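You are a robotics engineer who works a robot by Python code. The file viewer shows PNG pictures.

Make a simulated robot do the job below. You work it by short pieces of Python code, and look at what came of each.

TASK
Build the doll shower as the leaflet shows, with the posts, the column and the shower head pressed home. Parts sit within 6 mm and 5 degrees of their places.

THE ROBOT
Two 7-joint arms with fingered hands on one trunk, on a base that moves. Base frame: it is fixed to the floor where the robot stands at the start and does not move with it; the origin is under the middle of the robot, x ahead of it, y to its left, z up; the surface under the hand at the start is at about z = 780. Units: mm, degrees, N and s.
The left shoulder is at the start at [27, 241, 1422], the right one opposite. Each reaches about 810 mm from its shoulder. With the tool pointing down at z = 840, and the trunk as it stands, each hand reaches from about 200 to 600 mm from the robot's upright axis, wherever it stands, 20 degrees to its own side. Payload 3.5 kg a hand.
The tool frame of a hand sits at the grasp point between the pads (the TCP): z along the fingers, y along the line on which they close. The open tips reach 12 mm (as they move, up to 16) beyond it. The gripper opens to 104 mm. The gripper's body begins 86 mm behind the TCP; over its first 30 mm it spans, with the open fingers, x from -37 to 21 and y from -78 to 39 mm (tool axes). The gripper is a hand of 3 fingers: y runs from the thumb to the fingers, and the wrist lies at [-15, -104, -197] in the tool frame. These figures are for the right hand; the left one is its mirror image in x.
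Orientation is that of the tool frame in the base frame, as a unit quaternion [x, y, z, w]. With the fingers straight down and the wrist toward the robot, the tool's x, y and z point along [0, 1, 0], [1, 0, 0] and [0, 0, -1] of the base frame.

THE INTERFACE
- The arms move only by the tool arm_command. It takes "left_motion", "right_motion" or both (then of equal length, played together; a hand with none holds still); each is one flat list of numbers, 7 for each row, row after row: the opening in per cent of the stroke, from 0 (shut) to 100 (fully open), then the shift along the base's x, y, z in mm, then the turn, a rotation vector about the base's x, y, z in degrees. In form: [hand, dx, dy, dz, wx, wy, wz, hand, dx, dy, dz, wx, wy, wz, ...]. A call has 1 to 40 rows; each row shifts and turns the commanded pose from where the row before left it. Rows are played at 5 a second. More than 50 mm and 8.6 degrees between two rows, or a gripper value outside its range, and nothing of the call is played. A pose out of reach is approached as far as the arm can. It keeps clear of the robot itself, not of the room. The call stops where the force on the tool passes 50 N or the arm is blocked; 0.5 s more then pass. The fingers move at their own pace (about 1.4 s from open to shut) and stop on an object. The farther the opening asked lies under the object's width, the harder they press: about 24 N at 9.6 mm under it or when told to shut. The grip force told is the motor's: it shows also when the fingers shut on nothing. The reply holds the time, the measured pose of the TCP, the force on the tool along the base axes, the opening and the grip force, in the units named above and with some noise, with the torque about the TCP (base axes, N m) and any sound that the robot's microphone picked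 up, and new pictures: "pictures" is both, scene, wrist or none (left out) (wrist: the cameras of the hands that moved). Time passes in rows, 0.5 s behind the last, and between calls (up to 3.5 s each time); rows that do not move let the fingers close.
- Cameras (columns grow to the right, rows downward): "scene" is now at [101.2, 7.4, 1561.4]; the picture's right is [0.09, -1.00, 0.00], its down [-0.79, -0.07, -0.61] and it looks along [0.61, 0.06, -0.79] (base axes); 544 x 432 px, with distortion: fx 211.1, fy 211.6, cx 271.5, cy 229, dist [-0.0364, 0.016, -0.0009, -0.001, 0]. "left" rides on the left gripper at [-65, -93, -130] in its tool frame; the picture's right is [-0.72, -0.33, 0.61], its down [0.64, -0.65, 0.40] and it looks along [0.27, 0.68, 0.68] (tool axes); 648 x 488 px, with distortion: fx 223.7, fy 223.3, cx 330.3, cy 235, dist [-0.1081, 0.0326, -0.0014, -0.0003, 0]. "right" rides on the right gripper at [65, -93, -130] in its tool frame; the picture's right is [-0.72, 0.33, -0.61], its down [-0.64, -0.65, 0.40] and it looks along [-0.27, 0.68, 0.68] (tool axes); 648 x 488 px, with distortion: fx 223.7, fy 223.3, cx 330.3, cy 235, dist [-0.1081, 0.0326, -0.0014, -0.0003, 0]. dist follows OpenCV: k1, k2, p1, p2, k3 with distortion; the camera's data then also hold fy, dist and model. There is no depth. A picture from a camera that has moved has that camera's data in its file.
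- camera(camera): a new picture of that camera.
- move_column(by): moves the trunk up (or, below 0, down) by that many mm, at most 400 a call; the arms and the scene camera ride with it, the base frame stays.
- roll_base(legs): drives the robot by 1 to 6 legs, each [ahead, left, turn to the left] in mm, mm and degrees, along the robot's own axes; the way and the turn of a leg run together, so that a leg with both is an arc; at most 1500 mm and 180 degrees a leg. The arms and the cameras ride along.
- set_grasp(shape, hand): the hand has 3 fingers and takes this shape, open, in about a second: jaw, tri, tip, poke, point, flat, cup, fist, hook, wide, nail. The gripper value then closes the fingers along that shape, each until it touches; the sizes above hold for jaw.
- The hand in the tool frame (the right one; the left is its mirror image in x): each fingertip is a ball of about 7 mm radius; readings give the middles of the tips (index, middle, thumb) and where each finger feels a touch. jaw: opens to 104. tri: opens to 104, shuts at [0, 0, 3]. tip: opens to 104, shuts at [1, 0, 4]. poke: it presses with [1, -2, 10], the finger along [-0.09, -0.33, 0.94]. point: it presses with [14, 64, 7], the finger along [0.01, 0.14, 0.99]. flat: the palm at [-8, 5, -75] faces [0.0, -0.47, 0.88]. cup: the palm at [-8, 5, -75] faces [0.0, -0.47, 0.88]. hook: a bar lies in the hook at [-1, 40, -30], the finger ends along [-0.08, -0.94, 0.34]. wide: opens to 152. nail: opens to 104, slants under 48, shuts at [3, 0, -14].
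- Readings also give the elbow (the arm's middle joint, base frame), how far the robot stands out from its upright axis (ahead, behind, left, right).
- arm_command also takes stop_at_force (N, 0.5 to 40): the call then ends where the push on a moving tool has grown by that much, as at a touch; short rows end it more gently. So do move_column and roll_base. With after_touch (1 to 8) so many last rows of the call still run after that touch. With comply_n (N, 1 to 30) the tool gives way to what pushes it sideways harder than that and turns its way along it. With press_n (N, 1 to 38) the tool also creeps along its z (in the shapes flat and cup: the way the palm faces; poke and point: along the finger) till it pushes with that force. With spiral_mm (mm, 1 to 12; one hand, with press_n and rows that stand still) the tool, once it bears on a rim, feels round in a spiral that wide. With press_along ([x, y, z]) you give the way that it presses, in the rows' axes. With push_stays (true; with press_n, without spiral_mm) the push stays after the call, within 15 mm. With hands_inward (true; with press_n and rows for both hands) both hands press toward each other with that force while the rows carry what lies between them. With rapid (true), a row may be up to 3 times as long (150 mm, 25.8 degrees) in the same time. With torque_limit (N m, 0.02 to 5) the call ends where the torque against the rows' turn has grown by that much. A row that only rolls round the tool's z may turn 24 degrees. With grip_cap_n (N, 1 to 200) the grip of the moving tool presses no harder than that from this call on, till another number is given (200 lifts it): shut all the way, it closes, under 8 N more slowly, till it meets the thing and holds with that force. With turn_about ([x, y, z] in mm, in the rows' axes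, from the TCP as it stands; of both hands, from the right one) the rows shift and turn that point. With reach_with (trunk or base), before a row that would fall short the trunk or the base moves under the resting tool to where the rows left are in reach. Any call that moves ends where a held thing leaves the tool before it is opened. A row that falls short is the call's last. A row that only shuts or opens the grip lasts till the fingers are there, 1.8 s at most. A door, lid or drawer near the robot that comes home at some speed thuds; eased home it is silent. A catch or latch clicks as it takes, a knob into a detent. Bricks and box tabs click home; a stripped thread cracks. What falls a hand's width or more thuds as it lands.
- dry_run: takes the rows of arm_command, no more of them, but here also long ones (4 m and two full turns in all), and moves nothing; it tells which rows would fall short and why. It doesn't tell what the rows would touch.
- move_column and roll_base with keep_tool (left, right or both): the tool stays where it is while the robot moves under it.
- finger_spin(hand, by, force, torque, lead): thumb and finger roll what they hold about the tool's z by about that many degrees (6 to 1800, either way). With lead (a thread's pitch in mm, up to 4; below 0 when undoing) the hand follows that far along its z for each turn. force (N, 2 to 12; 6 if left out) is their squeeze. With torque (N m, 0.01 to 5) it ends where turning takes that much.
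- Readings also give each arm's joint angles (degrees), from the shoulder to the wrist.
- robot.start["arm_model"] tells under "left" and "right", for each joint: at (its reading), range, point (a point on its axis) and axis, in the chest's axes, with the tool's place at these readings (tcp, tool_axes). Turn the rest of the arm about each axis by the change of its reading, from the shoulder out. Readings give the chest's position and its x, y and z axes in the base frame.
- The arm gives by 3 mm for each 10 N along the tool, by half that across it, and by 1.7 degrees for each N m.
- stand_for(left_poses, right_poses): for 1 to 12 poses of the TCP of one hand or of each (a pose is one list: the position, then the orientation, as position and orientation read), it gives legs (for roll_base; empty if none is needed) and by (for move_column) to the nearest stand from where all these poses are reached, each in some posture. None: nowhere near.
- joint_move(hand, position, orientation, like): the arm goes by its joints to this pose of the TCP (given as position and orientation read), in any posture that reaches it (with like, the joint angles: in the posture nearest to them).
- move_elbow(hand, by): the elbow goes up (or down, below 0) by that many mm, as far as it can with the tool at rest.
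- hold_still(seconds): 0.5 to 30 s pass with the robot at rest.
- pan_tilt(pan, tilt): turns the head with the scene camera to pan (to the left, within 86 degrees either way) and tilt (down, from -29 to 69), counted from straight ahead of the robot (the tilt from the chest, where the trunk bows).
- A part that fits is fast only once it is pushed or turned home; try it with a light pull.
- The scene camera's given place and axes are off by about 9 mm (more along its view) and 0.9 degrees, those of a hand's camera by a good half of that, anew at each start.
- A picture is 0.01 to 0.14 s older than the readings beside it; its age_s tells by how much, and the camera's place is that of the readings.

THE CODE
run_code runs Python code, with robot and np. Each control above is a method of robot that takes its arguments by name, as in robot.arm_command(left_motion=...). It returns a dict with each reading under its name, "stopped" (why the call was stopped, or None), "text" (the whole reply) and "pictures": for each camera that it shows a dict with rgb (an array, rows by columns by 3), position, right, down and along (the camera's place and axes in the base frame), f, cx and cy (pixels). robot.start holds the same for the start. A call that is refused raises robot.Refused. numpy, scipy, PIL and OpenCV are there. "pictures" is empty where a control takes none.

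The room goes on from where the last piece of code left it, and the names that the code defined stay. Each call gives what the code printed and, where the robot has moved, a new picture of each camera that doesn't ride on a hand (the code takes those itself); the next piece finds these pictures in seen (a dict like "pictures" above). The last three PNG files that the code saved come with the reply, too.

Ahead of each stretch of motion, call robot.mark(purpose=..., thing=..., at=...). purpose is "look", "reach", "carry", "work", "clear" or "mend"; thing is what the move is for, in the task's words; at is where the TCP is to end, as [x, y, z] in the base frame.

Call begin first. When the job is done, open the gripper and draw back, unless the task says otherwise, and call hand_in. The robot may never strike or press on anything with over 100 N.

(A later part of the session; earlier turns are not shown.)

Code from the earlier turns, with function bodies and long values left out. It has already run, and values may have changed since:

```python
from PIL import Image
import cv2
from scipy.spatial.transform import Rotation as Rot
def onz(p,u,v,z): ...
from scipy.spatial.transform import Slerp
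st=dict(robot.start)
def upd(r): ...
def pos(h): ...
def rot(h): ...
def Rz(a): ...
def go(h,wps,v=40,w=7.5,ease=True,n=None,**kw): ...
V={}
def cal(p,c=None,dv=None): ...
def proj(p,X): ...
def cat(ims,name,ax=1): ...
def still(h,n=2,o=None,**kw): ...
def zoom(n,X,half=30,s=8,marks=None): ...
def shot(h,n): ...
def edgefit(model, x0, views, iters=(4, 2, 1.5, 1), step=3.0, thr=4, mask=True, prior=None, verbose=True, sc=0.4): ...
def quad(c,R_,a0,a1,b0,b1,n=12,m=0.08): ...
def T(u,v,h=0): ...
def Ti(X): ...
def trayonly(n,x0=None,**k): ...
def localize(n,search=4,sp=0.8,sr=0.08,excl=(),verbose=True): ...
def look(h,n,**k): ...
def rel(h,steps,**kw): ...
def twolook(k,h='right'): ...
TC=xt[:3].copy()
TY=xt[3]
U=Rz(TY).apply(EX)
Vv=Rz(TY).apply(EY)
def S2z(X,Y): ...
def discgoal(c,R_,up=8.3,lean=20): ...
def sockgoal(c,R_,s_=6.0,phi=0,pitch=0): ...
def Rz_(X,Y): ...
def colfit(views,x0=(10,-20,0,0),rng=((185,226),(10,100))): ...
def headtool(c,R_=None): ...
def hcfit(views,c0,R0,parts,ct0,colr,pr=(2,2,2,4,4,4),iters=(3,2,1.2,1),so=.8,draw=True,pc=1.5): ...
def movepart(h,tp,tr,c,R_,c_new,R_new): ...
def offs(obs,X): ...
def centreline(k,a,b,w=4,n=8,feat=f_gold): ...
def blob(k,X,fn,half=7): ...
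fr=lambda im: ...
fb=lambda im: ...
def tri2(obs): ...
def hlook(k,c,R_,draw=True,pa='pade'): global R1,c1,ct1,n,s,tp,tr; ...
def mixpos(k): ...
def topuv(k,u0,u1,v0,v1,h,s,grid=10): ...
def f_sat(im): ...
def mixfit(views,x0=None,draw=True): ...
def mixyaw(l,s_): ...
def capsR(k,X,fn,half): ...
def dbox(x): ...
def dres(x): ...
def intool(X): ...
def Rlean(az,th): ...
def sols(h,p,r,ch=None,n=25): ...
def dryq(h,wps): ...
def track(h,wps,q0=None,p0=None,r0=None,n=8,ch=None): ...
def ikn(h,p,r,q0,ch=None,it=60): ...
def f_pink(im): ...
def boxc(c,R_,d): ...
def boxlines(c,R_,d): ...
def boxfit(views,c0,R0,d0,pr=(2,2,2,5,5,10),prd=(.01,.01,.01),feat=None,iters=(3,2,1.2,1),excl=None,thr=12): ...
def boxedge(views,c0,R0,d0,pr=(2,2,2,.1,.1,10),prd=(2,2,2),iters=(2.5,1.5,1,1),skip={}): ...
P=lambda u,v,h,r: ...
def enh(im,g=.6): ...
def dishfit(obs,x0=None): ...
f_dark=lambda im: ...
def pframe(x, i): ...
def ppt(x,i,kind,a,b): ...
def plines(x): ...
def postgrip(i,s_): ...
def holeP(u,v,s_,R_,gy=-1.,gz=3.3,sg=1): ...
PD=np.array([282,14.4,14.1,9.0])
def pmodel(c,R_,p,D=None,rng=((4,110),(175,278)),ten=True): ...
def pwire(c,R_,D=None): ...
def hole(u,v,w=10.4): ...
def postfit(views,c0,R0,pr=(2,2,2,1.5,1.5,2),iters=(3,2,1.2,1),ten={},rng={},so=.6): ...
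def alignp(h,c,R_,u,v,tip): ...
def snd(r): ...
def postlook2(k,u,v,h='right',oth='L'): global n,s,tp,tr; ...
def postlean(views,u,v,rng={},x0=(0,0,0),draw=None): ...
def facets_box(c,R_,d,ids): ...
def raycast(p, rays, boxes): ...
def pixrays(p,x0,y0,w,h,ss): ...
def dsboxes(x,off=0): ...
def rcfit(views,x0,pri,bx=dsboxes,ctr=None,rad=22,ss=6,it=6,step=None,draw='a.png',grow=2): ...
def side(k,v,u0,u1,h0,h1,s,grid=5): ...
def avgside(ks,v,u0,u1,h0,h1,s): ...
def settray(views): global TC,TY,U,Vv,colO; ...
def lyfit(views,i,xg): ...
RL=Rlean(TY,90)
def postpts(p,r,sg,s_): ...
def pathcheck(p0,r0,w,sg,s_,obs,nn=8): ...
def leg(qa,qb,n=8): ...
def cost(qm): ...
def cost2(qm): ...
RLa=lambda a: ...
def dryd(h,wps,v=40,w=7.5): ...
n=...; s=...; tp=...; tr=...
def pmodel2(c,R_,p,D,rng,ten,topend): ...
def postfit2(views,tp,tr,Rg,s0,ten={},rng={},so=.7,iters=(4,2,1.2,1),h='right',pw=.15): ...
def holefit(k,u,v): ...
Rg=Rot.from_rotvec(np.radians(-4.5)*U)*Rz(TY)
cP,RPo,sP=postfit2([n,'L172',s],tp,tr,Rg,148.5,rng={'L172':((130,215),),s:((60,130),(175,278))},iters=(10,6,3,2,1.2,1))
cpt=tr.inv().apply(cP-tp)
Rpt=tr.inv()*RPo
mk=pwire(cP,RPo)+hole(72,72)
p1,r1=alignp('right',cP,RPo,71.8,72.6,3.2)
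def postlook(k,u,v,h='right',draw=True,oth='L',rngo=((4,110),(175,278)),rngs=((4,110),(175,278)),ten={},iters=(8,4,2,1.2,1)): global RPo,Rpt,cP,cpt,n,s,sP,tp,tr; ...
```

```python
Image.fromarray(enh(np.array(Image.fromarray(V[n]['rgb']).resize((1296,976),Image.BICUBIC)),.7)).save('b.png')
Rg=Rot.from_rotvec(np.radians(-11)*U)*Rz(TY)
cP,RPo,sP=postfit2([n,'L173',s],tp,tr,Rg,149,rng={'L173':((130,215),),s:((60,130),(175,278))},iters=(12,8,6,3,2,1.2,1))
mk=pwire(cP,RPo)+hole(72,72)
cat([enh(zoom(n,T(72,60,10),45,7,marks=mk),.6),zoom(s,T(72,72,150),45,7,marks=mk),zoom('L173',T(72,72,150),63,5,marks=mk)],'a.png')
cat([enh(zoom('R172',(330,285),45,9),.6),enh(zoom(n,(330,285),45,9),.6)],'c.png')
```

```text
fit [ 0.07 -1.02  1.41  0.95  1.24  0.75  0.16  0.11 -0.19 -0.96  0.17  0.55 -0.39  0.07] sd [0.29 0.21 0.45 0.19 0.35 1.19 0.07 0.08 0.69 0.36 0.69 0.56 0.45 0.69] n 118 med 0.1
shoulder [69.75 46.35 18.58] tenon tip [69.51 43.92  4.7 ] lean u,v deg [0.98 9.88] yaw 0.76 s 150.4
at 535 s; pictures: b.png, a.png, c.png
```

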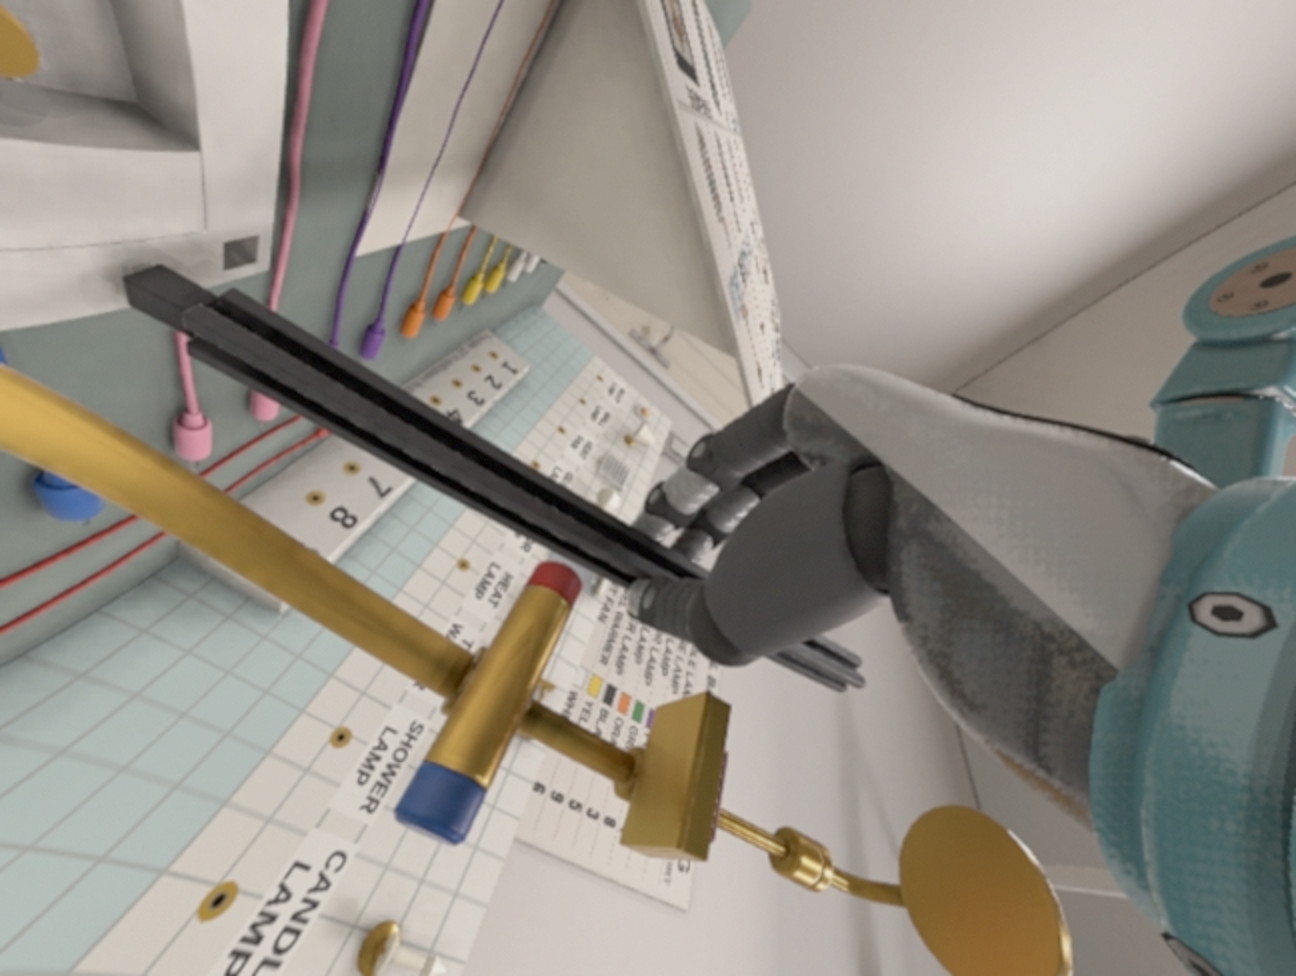

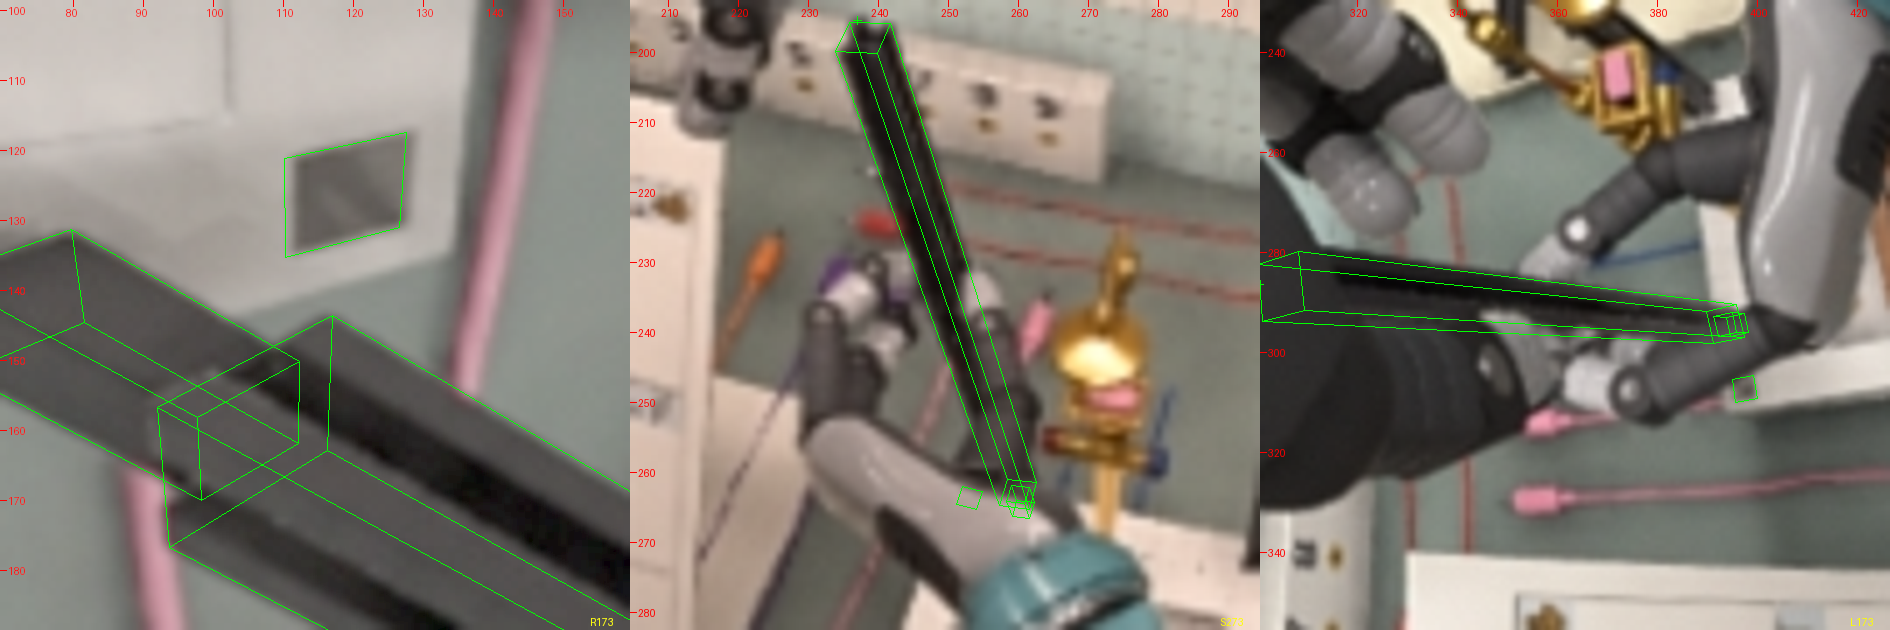

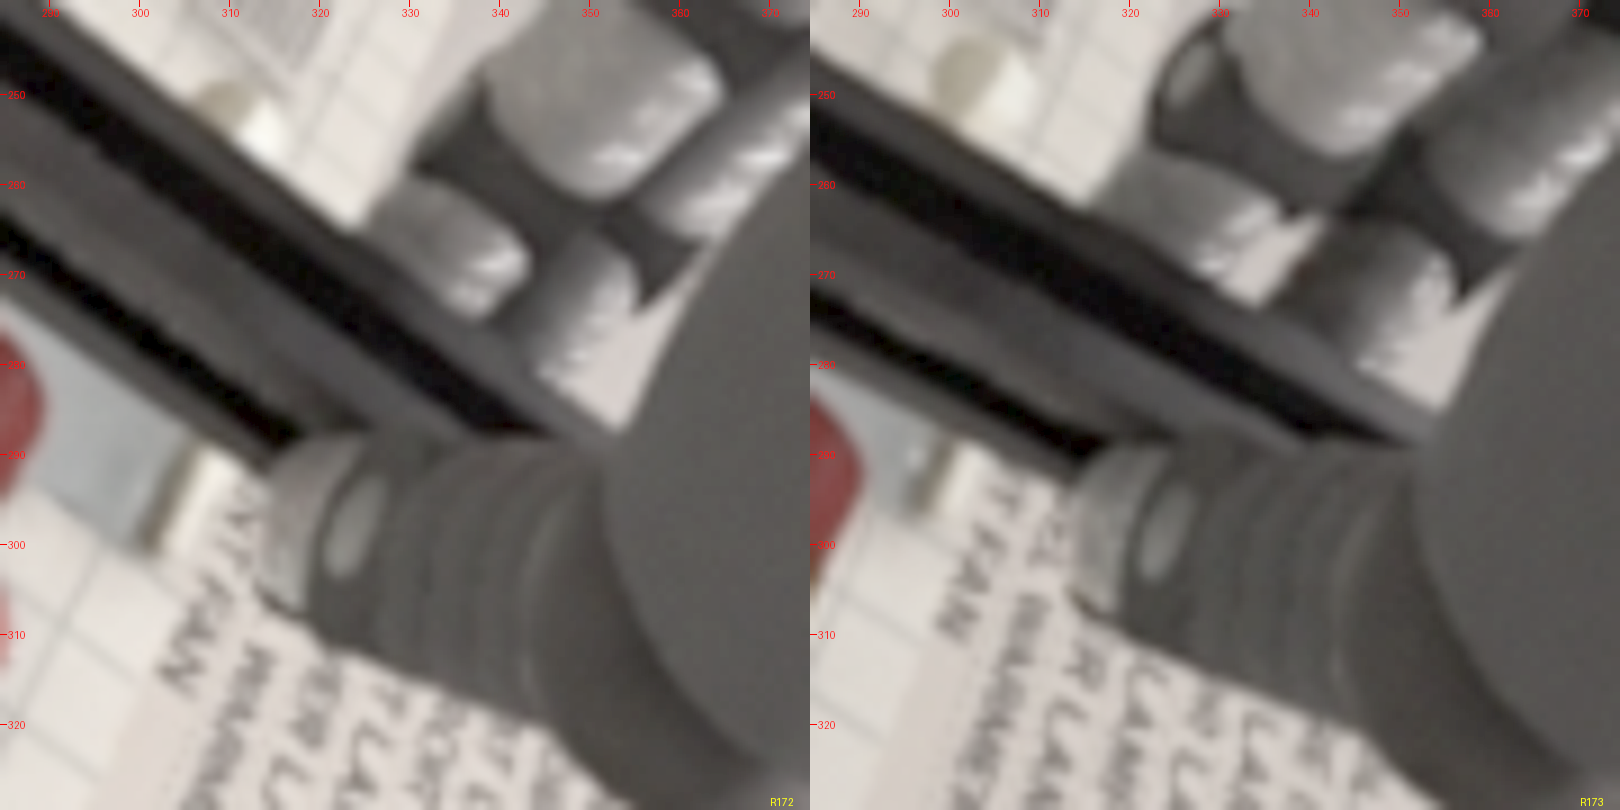

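```python
cpt=tr.inv().apply(cP-tp); Rpt=tr.inv()*RPo
def tipto(h,c,R_,Rnew,X):
    dR=Rnew*R_.inv(); tip=c+R_.apply([0,0,-PD[2]]); return np.array(X)+dR.apply(pos(h)-tip),dR*rot(h)
Rn=Rot.from_rotvec(np.radians(-5)*U)*Rz(TY)
p1,r1=tipto('right',cP,RPo,Rn,T(71.8,72.6,3.5)); print(Ti(p1),np.degrees((r1*rot('right').inv()).as_rotvec()))
go('right',[(p1,r1,0)],v=4,w=1.2)
postlook(174,72,72,rngo=((130,215),),rngs=((60,130),(175,278))); print(trayonly([n]))
```

```text
[ 68.64  87.35 167.21] [ 5.01 -0.6  -0.81]
t 536.6 stopped None
right [614.  516.7 970. ] rv [-59.13 -80.6   73.45] F [0.0, -0.2, -0.8] M [0.02, -0.04, 0.03] w 9.8 gf 23.8 J [29.4, 6.9, -76.8, 81.2, -80.1, -38.3, 22.6]
  touch right [[7.5, 7.4, 2.7], [-10.1, 7.9, 3.2], [-0.1, -8.5, 1.5]] tips [[7.9, 10.8, 3.8], [-10.7, 12.3, 4.1], [-0.1, -12.1, 2.1]]
loc R174 61 med 0.2 [ 0.14 -2.08  0.02 -0.24  0.01 -0.08] sd [0.2  0.25 0.13]
loc S274 281 med 0.08 [ 0.04  0.01  0.03 -0.   -0.   -0.01] sd [0.33 0.31 0.19]
loc L174 118 med 0.13 [-0.04  0.22  0.14 -0.03  0.09  0.  ] sd [0.23 0.25 0.2 ]
fit [ 0.28 -1.08 11.25  2.95 -3.2  -2.2  -0.01  0.01 -0.29 -0.83  0.01  0.69 -1.1   0.08] sd [0.31 0.25 1.22 0.4  0.44 1.35 0.12 0.15 0.66 0.43 0.7  0.61 0.51 0.7 ] n 43 med 0.2
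shoulder [81.52 79.64  5.62] tenon tip [82.36 79.02 -8.44] lean u,v deg [-3.39  2.54] yaw -2.41 s 161.7
in tool [159.56 -25.68   9.59]
fit [552.47 424.08   5.62] sd [0.21 0.13 0.14] n 24 med 0.12
[552.47 424.08   5.62]
at 537 s; pictures: scene, a.png
```

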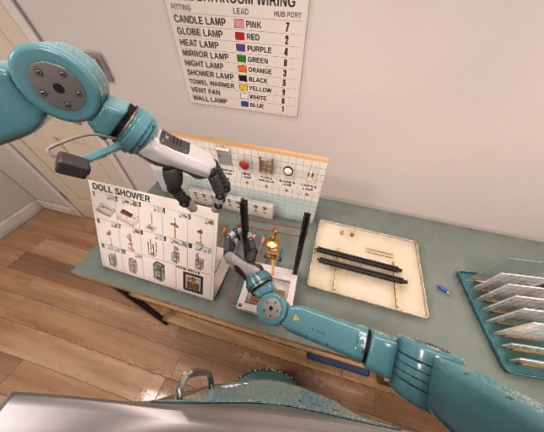

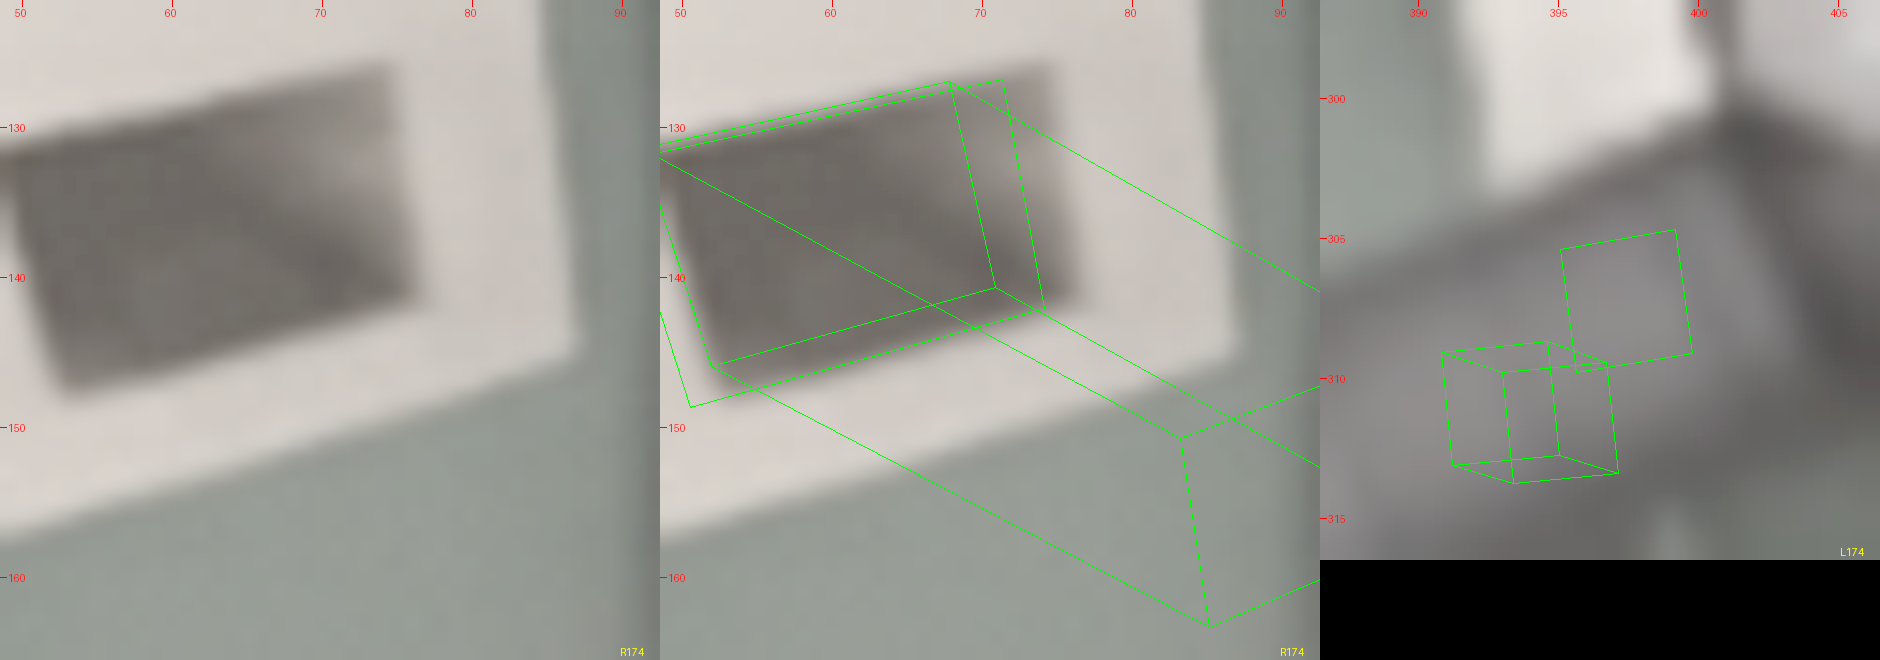

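```python
def postsearch(k,tp,tr,sg,s0,roll=0):
    p=cal(k); F=f_dark(p['rgb']); best=[]
    for a in np.arange(-14,14.1,.5):
        ax=Rz(a).apply([sg,0,0]); pts=tp+tr.apply(np.array([0,-.5,3])+np.outer(np.r_[np.linspace(40,s0-5,14),-np.linspace(95,270-s0,5)],ax))
        sc=0
        for o,w in((0,2),(-4,1),(4,1),(-14,-2),(14,-2)):
            uv=proj(p,pts+tr.apply([0,.8*o,-.6*o])).astype('f4'); sc+=w*cv2.remap(F,uv[None,:,0],uv[None,:,1],cv2.INTER_LINEAR).mean()
        best.append((sc,a))
    return max(best)[1]
Rnom=RL.inv()*Rz(TY-7)
def quickfit(k,tp,tr,sg=1):
    a=postsearch(k,tp,tr,sg,sP0); c,R_,s_=postfit2([k],tp,tr,tr*Rz(a)*Rnom,sP0,iters=(5,3,1.5,1),pw=.03); print('  angle',a,'tips',st['right_fingertips'],'t',st['clock']); return c,R_,s_
sP0=149.3
cP,RPo,sP=quickfit(n,tp,tr)
for j in range(4):
    upd(robot.hold_still(seconds=0.7)); k='R174'+'abcdef'[j]; tp_,tr_=look('right',k); cP,RPo,sP=quickfit(k,tp_,tr_)
```

```text
fit [-0.32  0.    2.21  0.7  -0.42  0.05  0.01  0.  ] sd [0.28 0.24 0.54 0.22 0.21 1.65 0.03 0.03] n 64 med 0.1
shoulder [74.4  94.15 15.39] tenon tip [74.68 94.73  1.31] lean u,v deg [-1.15 -2.36] yaw -1.04 s 151.5
  angle -4.0 tips [[7.9, 10.8, 3.8], [-10.7, 12.3, 4.1], [-0.1, -12.1, 2.1]] t 536.6
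loc R174a 63 med 0.17 [-0.19 -1.46 -0.11 -0.19  0.06 -0.04] sd [0.2  0.31 0.14]
fit [ 0.01 -0.33  2.74  0.47  0.09  0.93  0.01 -0.  ] sd [0.27 0.24 0.56 0.21 0.23 1.7  0.03 0.03] n 65 med 0.08
shoulder [ 72.03 102.86  15.93] tenon tip [ 72.08 104.27   1.9 ] lean u,v deg [-0.19 -5.71] yaw -0.01 s 152.0
  angle -0.5 tips [[8.0, 11.5, 3.4], [-11.1, 12.1, 3.4], [1.1, -12.0, 1.7]] t 537.3
loc R174b 62 med 0.17 [-0.16 -1.46 -0.16 -0.18  0.06 -0.04] sd [0.21 0.33 0.14]
fit [ 0.05 -0.3   2.98  0.68  0.05  0.58  0.01  0.  ] sd [0.27 0.24 0.56 0.21 0.23 1.7  0.03 0.03] n 65 med 0.08
shoulder [ 72.33 103.28  15.7 ] tenon tip [ 72.4  104.73   1.67] lean u,v deg [-0.26 -5.89] yaw -0.35 s 152.3
  angle -0.5 tips [[8.0, 11.5, 3.4], [-11.1, 12.1, 3.4], [1.1, -12.0, 1.7]] t 538.0
loc R174c 62 med 0.18 [-0.15 -1.46 -0.17 -0.18  0.06 -0.03] sd [0.21 0.33 0.14]
fit [ 0.03 -0.34  2.79  0.63  0.08  1.06  0.01  0.  ] sd [0.27 0.24 0.56 0.21 0.23 1.71 0.03 0.03] n 66 med 0.09
shoulder [ 72.07 103.1   15.87] tenon tip [ 72.12 104.54   1.84] lean u,v deg [-0.18 -5.84] yaw 0.13 s 152.1
  angle -0.5 tips [[8.0, 11.5, 3.4], [-11.1, 12.1, 3.4], [1.1, -12.0, 1.7]] t 538.7
loc R174d 62 med 0.18 [-0.14 -1.47 -0.14 -0.18  0.06 -0.03] sd [0.21 0.33 0.14]
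fit [ 0.02 -0.33  2.85  0.64  0.1   0.63  0.01  0.  ] sd [0.27 0.24 0.56 0.21 0.23 1.71 0.03 0.03] n 65 med 0.08
shoulder [ 72.14 103.18  15.83] tenon tip [ 72.19 104.62   1.8 ] lean u,v deg [-0.21 -5.86] yaw -0.31 s 152.2
  angle -0.5 tips [[8.0, 11.5, 3.4], [-11.1, 12.1, 3.4], [1.1, -12.0, 1.7]] t 539.4
at 539 s; pictures: scene
```

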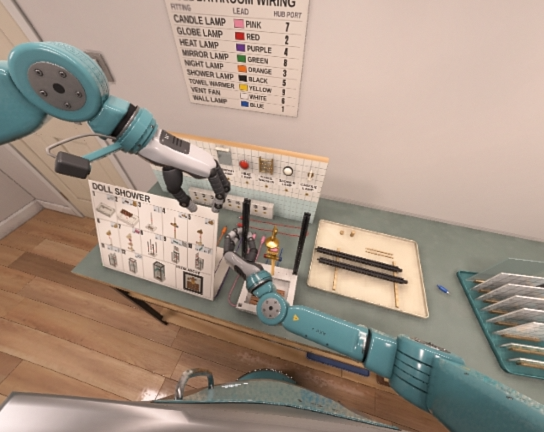

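```python
tp,tr=tp_,tr_
p1,r1=alignp('right',cP,RPo,71.75,72.65,3.0); print(Ti(p1),np.degrees((r1*rot('right').inv()).as_rotvec()))
sl=Slerp([0,1],Rot.concatenate([rot('right'),r1])); p0=pos('right')
go('right',[(p0+(p1-p0)*.3+[0,0,3],sl(.3),0),(p1+[0,0,1.5],r1,0),(p1,r1,0)],v=4,w=1.4)
def qlook(k,u,v,rngo=((130,215),),rngs=((60,130),(175,278)),sg=1,ten={}):
    global n,s,tp,tr,cP,RPo,sP
    n,s,tp,tr=twolook(k); o_='L%d'%k; shot('left',o_); localize(o_)
    a=postsearch(n,tp,tr,sg,sP); print('angle',a)
    cP,RPo,sP=postfit2([n,o_,s],tp,tr,tr*Rz(a)*Rnom,sP,rng={o_:rngo,s:rngs},iters=(4,2.5,1.5,1),pw=.05,ten=ten)
    x=trayonly([n]); hx=Ti(np.r_[x[:2],TC[2]]+Rz(x[2]).apply([u,v,0])); print('hole in this view',hx.round(2))
    mk=pwire(cP,RPo)[12:]+hole(hx[0],hx[1],10)
    cat([enh(zoom(n,T(u,v,4),22,15),.6),enh(zoom(n,T(u,v,4),22,15,marks=mk),.6),enh(zoom(o_,T(u,v,3),10,28,marks=mk),.6)],'a.png'); return hx
hx=qlook(175,72,72)
```

```text
[ 69.14  73.2  169.25] [-5.86 -0.39  0.3 ]
t 541.0 stopped None
right [615.3 500.4 973.4] rv [-62.84 -78.1   78.1 ] F [-0.1, 0.1, -0.7] M [-0.02, -0.01, 0.04] w 10.2 gf 24.3 J [29.1, 10.3, -75.7, 87.4, -69.3, -36.7, 8.7]
  touch right [[3.7, 8.2, 2.6], [-9.5, 6.5, 2.1], [1.7, -8.4, 1.0]] tips [[3.7, 11.5, 4.5], [-11.1, 10.0, 3.1], [2.5, -10.1, 1.8]]
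loc R175 66 med 0.17 [ 0.06 -2.39 -0.   -0.13  0.04 -0.15] sd [0.16 0.24 0.11]
loc S275 275 med 0.08 [-0.   -0.06 -0.04 -0.01  0.   -0.  ] sd [0.33 0.31 0.19]
loc L175 116 med 0.12 [ 0.03  0.14  0.21 -0.03  0.09  0.02] sd [0.23 0.25 0.2 ]
angle 8.0
fit [-0.07 -0.54  0.92  4.01 -3.7   2.28  0.04  0.03  0.22  0.    0.01  0.14 -0.09 -0.01] sd [0.23 0.21 0.4  0.1  0.2  0.97 0.04 0.05 0.56 0.51 0.69 0.69 0.29 0.69] n 151 med 0.12
shoulder [ 78.96 103.53  19.  ] tenon tip [ 79.63 106.4    5.21] lean u,v deg [ -2.7  -11.66] yaw 1.49 s 153.1
fit [552.64 423.65   5.64] sd [0.21 0.14 0.17] n 28 med 0.12
hole in this view [71.81 72.34  0.  ]
at 541 s; pictures: scene, a.png
```

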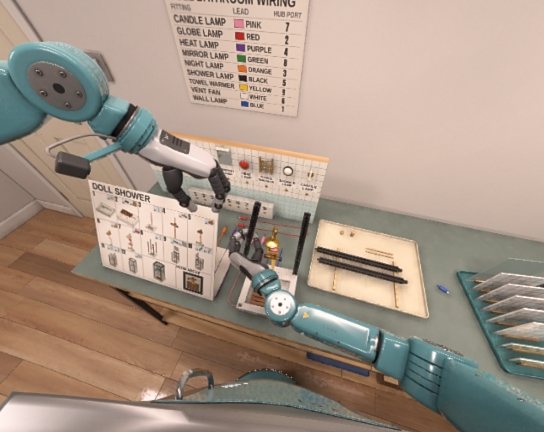

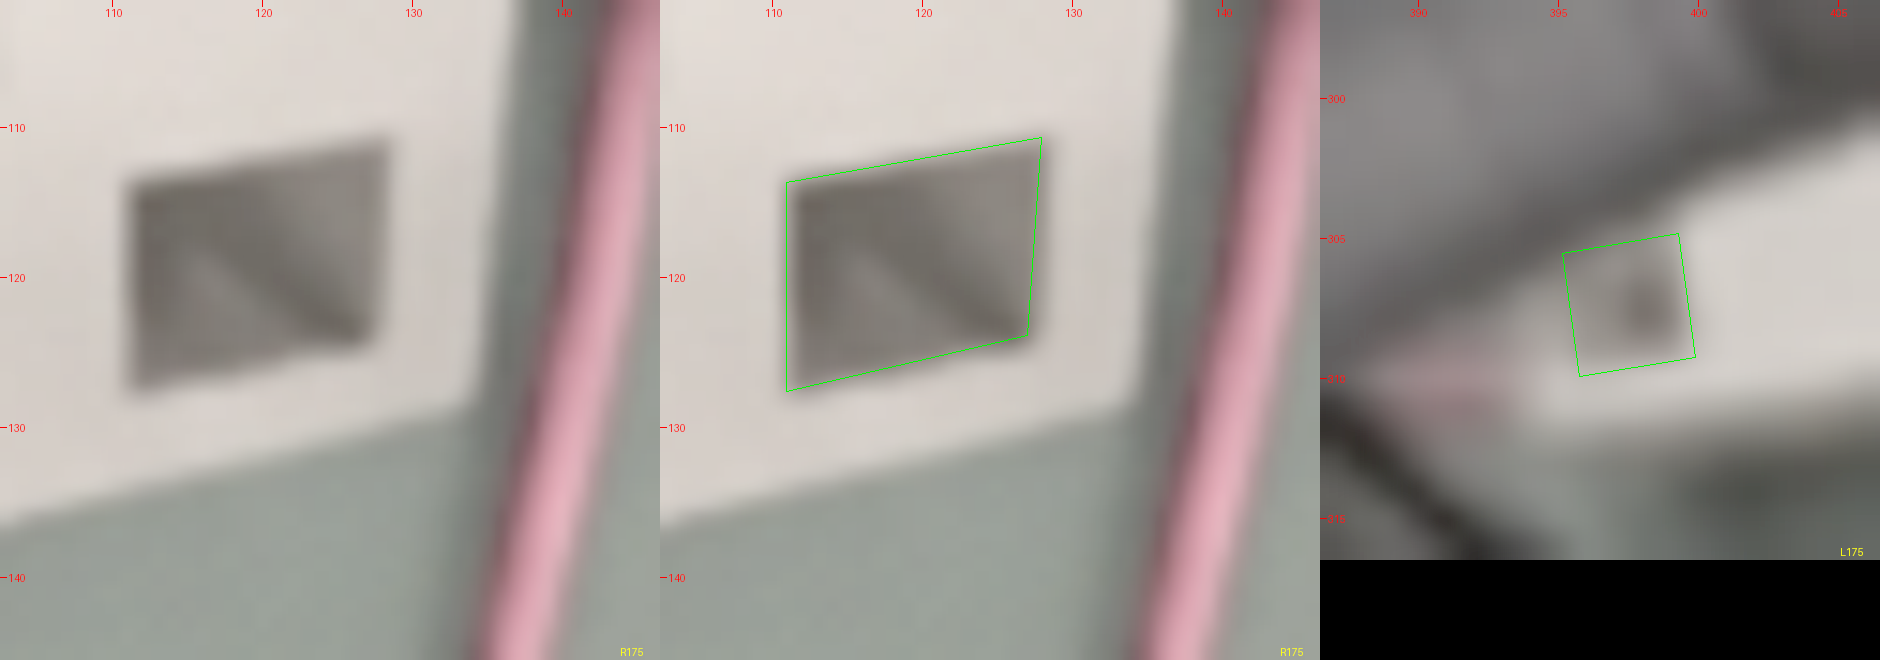

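```python
sP0=sP
for j in range(3):
    still('right',3,grip_cap_n=10); k='R175'+'abcdef'[j]; tp,tr=look('right',k); cP,RPo,sP=quickfit(k,tp,tr)
```

```text
t 542.1 stopped None
right [615.2 500.5 973.3] rv [-63.01 -78.07  78.07] F [0.2, -0.4, -0.5] M [0.03, 0.0, -0.02] w 10.3 gf 10.5 J [29.1, 10.3, -75.7, 87.4, -69.4, -36.7, 8.7]
  touch right [[6.8, 7.0, 2.7], [-11.1, 6.5, 3.2], [0.1, -8.9, 1.9]] tips [[7.8, 10.3, 3.9], [-11.3, 12.0, 3.8], [-0.2, -13.3, 2.3]]
loc R175a 57 med 0.19 [ 0.11 -2.24 -0.21 -0.11  0.04 -0.13] sd [0.17 0.26 0.11]
fit [-0.17 -0.06 -2.19  0.04 -0.25  1.09  0.01  0.  ] sd [0.28 0.24 0.56 0.22 0.24 1.76 0.03 0.03] n 65 med 0.1
shoulder [72.7  67.92 17.84] tenon tip [72.79 67.59  3.75] lean u,v deg [-0.34  1.32] yaw 0.32 s 150.9
  angle -1.5 tips [[7.8, 10.3, 3.9], [-11.3, 12.0, 3.8], [-0.2, -13.3, 2.3]] t 542.1
t 542.8 stopped None
right [615.2 500.5 973.3] rv [-63.01 -78.07  78.07] F [0.0, -0.1, -0.8] M [0.0, 0.03, 0.01] w 11.0 gf 9.5 J [29.1, 10.3, -75.7, 87.4, -69.4, -36.7, 8.7]
  touch right [[7.4, 7.1, 3.2], [-11.0, 7.6, 3.0], [-0.1, -8.7, 2.1]] tips [[7.8, 10.3, 3.9], [-11.3, 12.4, 3.9], [-0.2, -13.3, 2.3]]
loc R175b 57 med 0.18 [ 0.12 -2.17 -0.14 -0.1   0.04 -0.13] sd [0.17 0.26 0.11]
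fit [-0.19  0.05 -1.66  0.66 -0.35  0.84  0.    0.01] sd [0.28 0.25 0.57 0.22 0.23 1.92 0.03 0.03] n 64 med 0.1
shoulder [73.15 69.74 17.35] tenon tip [73.27 69.56  3.25] lean u,v deg [-0.49  0.72] yaw 0.08 s 151.4
  angle -1.5 tips [[7.8, 10.3, 3.9], [-11.3, 12.4, 3.9], [-0.2, -13.3, 2.3]] t 542.8
t 543.5 stopped None
right [615.2 500.5 973.3] rv [-63.01 -78.07  78.07] F [1.2, 0.5, -0.8] M [0.02, 0.01, 0.0] w 11.0 gf 9.9 J [29.1, 10.3, -75.7, 87.4, -69.4, -36.7, 8.7]
  touch right [[7.0, 6.2, 3.7], [-10.8, 6.9, 2.5], [0.5, -9.1, 1.6]] tips [[7.8, 10.3, 3.9], [-11.3, 12.4, 3.9], [-0.2, -13.3, 2.3]]
loc R175c 57 med 0.19 [ 0.1  -2.18 -0.18 -0.1   0.04 -0.13] sd [0.17 0.26 0.11]
fit [-0.2   0.02 -1.64  0.65 -0.34  1.31  0.    0.01] sd [0.28 0.25 0.57 0.22 0.23 1.8  0.03 0.03] n 65 med 0.09
shoulder [73.13 69.67 17.31] tenon tip [73.25 69.5   3.21] lean u,v deg [-0.49  0.72] yaw 0.54 s 151.4
  angle -1.5 tips [[7.8, 10.3, 3.9], [-11.3, 12.4, 3.9], [-0.2, -13.3, 2.3]] t 543.5
at 544 s; pictures: scene
```

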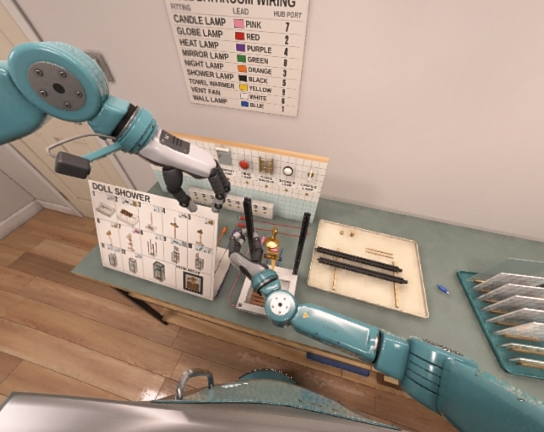

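```python
p1,r1=alignp('right',cP,RPo,71.8,72.4,1.8); print(p1-pos('right'),np.degrees((r1*rot('right').inv()).as_rotvec()))
go('right',[(p1,r1,0)],v=2,w=.6); still('right',1)
hx=qlook(176,72,72)
```

```text
[-0.11  0.84 -1.35] [ 0.67  0.55 -0.54]
t 544.4 stopped None
right [615.7 502.3 971.3] rv [-62.52 -77.53  77.33] F [0.4, 0.2, -0.3] M [0.0, -0.01, 0.0] w 11.0 gf 10.3 J [28.7, 9.7, -75.5, 86.8, -70.1, -37.0, 9.7]
  touch right [[7.3, 7.1, 4.2], [-11.0, 6.9, 3.2], [-0.5, -9.5, 2.5]] tips [[7.8, 10.3, 3.9], [-11.3, 12.4, 3.9], [-0.2, -13.3, 2.3]]
t 544.7 stopped None
right [615.8 502.3 971.5] rv [-62.52 -77.53  77.33] F [-0.2, -0.6, 0.1] M [0.03, -0.01, -0.02] w 11.0 gf 9.9 J [28.7, 9.7, -75.5, 86.8, -70.0, -37.1, 9.7]
  touch right [[7.4, 7.3, 3.1], [-11.3, 6.9, 3.2], [0.5, -9.4, 2.2]] tips [[7.8, 10.3, 3.9], [-11.3, 12.4, 3.9], [-0.2, -13.3, 2.3]]
loc R176 59 med 0.14 [-0.23 -1.24 -1.07 -0.18  0.09 -0.02] sd [0.17 0.25 0.11]
loc S276 280 med 0.08 [ 0.11 -0.05 -0.02 -0.    0.   -0.  ] sd [0.33 0.31 0.19]
loc L176 116 med 0.12 [ 0.    0.13  0.24 -0.04  0.09  0.02] sd [0.23 0.25 0.2 ]
angle -1.5
fit [-0.24  0.01  3.18  0.82 -0.54 -0.83 -0.   -0.01 -0.04 -0.28 -0.    0.42 -0.9  -0.  ] sd [0.24 0.21 0.42 0.14 0.14 1.41 0.04 0.04 0.64 0.43 0.7  0.63 0.35 0.7 ] n 134 med 0.11
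shoulder [72.21 73.13 12.72] tenon tip [72.26 73.16 -1.38] lean u,v deg [-0.22 -0.1 ] yaw -2.17 s 154.6
fit [552.32 423.79   5.49] sd [0.21 0.15 0.17] n 21 med 0.08
hole in this view [71.7  72.32  0.  ]
at 545 s; pictures: scene, a.png
```

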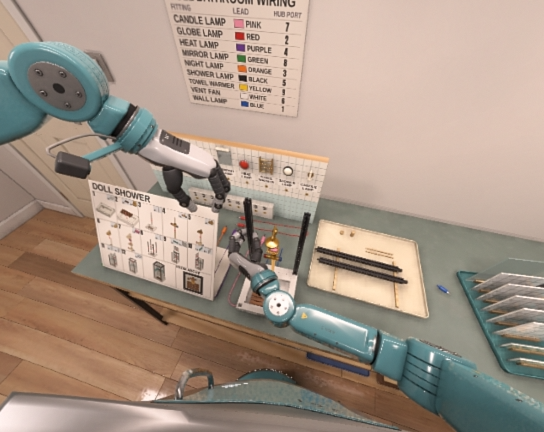

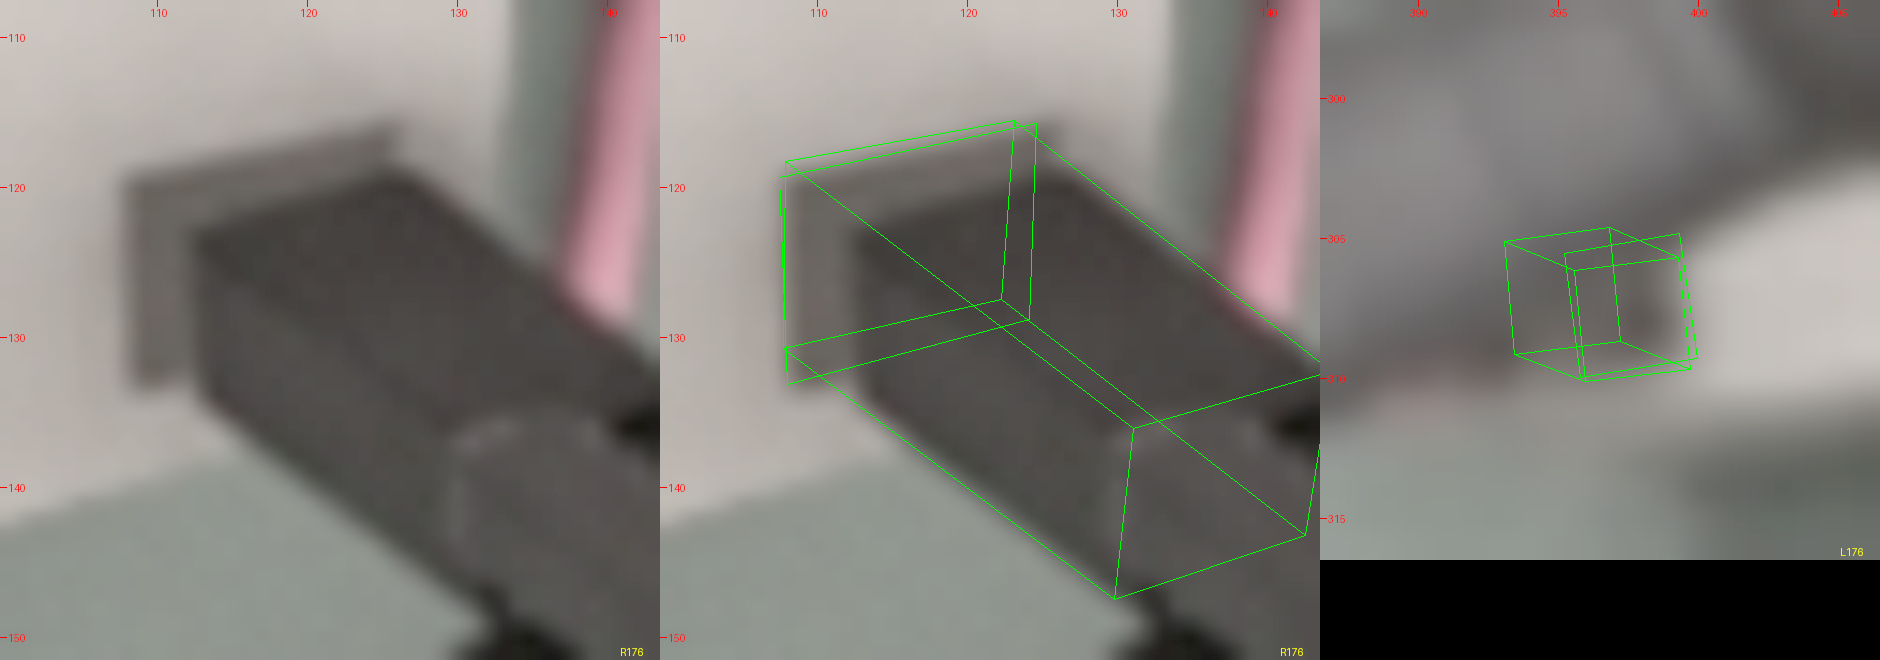

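```python
robot.mark(purpose='work',thing='post',at=[float(x) for x in pos('right')-[0,0,16]])
d=-.45*Vv-.3*U
r=rel('right',[(d[0],d[1],0,0,0,.6),(0,0,-1.5),(0,0,-1.5),(0,0,-1.5),(0,0,-1.5)],stop_at_force=4)
n,s,tp,tr=twolook(177); print(Ti(tp))
cat([enh(zoom('R176',T(72,72,4),25,14),.6),enh(zoom(n,T(72,72,4),25,14),.6)],'a.png')
```

```text
t 546.2 stopped stopped in row 5 (right hand): the force on the tool changed by as much as was asked; the commanded pose now lies on the row's line, as far along as the tool got
right [615.7 501.8 971.1] rv [-62.02 -78.05  77.95] F [-0.1, 0.0, 1.3] M [0.01, -0.03, -0.01] w 10.5 gf 9.9 J [28.9, 10.2, -75.5, 86.9, -70.4, -36.2, 10.4]
  !! stopped in row 5 (right hand): the force on the tool changed by as much as was asked; the commanded pose now lies on the row's line, as far along as the tool got
  touch right [[5.4, 6.6, 2.9], [-11.3, 7.1, 2.5], [0.2, -9.1, 2.3]] tips [[5.7, 11.0, 3.7], [-11.3, 12.4, 3.9], [-0.2, -13.3, 2.3]]
loc R177 64 med 0.16 [ 0.13 -2.2  -0.75 -0.1   0.16 -0.06] sd [0.17 0.25 0.11]
loc S277 279 med 0.08 [ 0.05 -0.02  0.01 -0.    0.   -0.  ] sd [0.33 0.31 0.19]
[ 68.49  73.29 166.95]
at 546 s; pictures: scene, a.png
```

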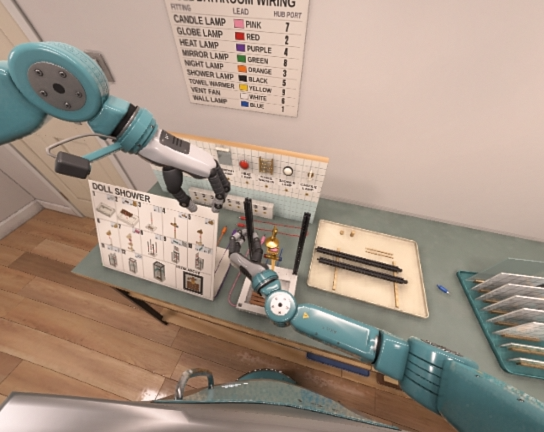

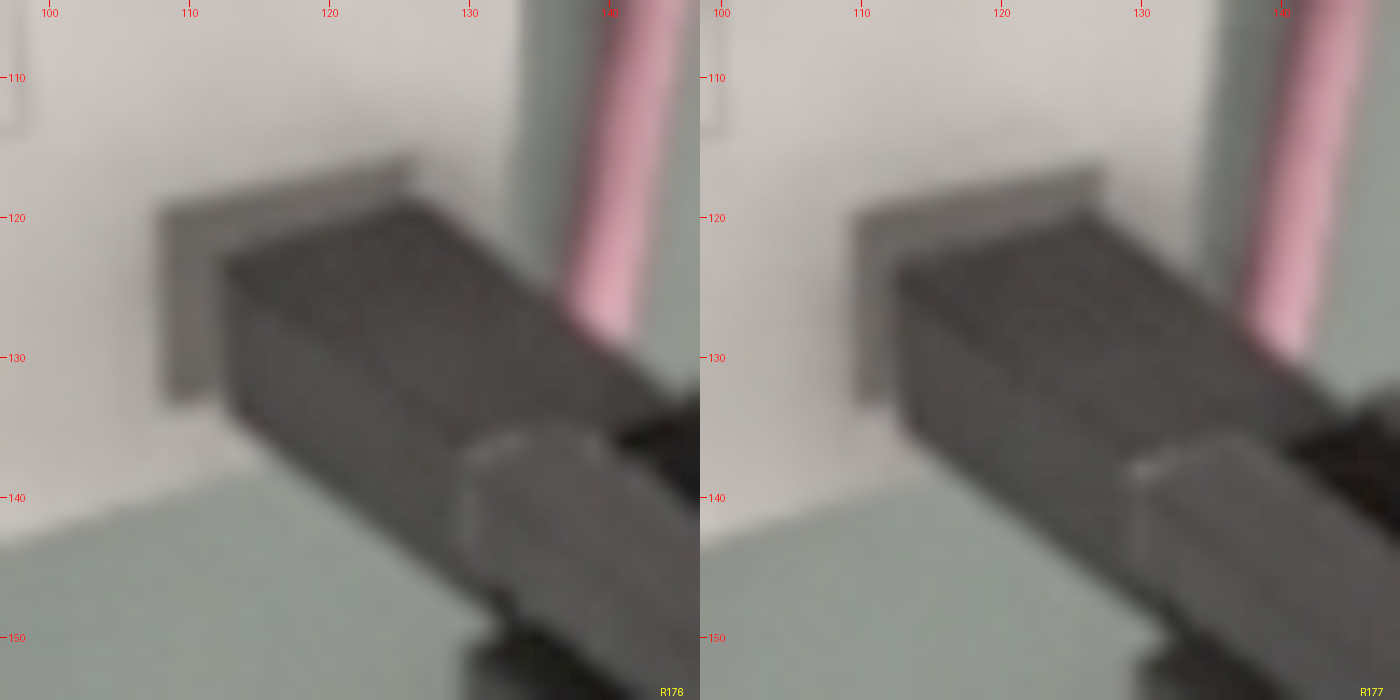

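```python
def onT(k,uvs,h=0): p=cal(k); return np.array([Ti(onz(p,u,v,TC[2]+h))[:2] for u,v in uvs])
a=onT(n,[(112.3,123.4),(126.4,119.5),(113,135.3)]); b=onT(n,[(109.2,119.5),(127.3,116),(109.4,133.8)]); print(a.round(2),b.round(2))
print('centres',(a[1]+a[2])/2,(b[1]+b[2])/2)
Image.fromarray(enh(topuv(n,60,85,60,85,0,30,grid=5),.6)).save('a.png')
```

```text
[[69.8  69.  ]
 [69.25 77.58]
 [78.92 69.47]] [[66.6  67.26]
 [66.76 78.01]
 [77.02 67.3 ]]
centres [74.08 73.52] [71.89 72.66]
at 546 s; pictures: a.png
```

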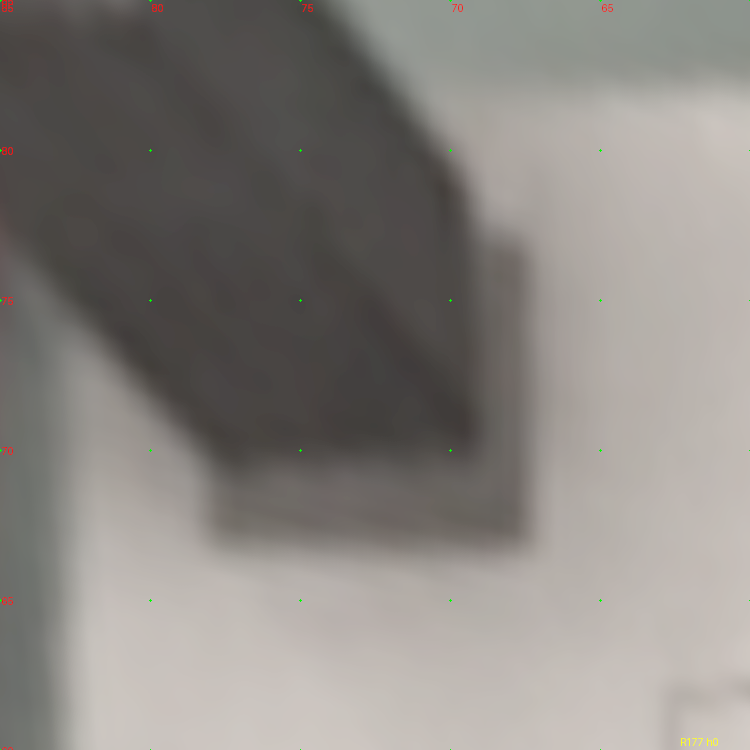

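```python
d=-2.1*U-1.1*Vv
r=rel('right',[(0,0,2.2),(d[0],d[1],0),(0,0,0),(0,0,-1.5),(0,0,-1.5),(0,0,-1.5),(0,0,-1.5)],stop_at_force=5)
n,s,tp,tr=twolook(178); print(Ti(tp))
cat([enh(zoom(n,T(72,72,4),25,15),.6),enh(topuv(n,60,85,60,85,0,30,grid=5),.6)],'a.png')
```

```text
t 548.3 stopped stopped in row 7 (right hand): the force on the tool changed by as much as was asked; the commanded pose now lies on the row's line, as far along as the tool got
right [613.4 500.3 970.7] rv [-62.02 -78.25  77.75] F [-0.2, 0.6, 1.9] M [-0.04, 0.0, 0.01] w 10.6 gf 10.1 J [28.5, 10.4, -75.5, 87.2, -71.1, -36.3, 10.7]
  !! stopped in row 7 (right hand): the force on the tool changed by as much as was asked; the commanded pose now lies on the row's line, as far along as the tool got
  touch right [[5.9, 7.0, 3.2], [-12.0, 6.8, 3.0], [0.3, -10.0, 2.4]] tips [[5.7, 11.0, 3.7], [-11.3, 12.4, 3.9], [-0.2, -13.3, 2.3]]
loc R178 63 med 0.18 [ 0.52 -1.16 -0.03 -0.16  0.06 -0.09] sd [0.17 0.25 0.11]
loc S278 278 med 0.08 [ 0.03 -0.01  0.   -0.    0.   -0.  ] sd [0.33 0.31 0.19]
[ 66.26  72.07 166.95]
at 548 s; pictures: scene, a.png
```

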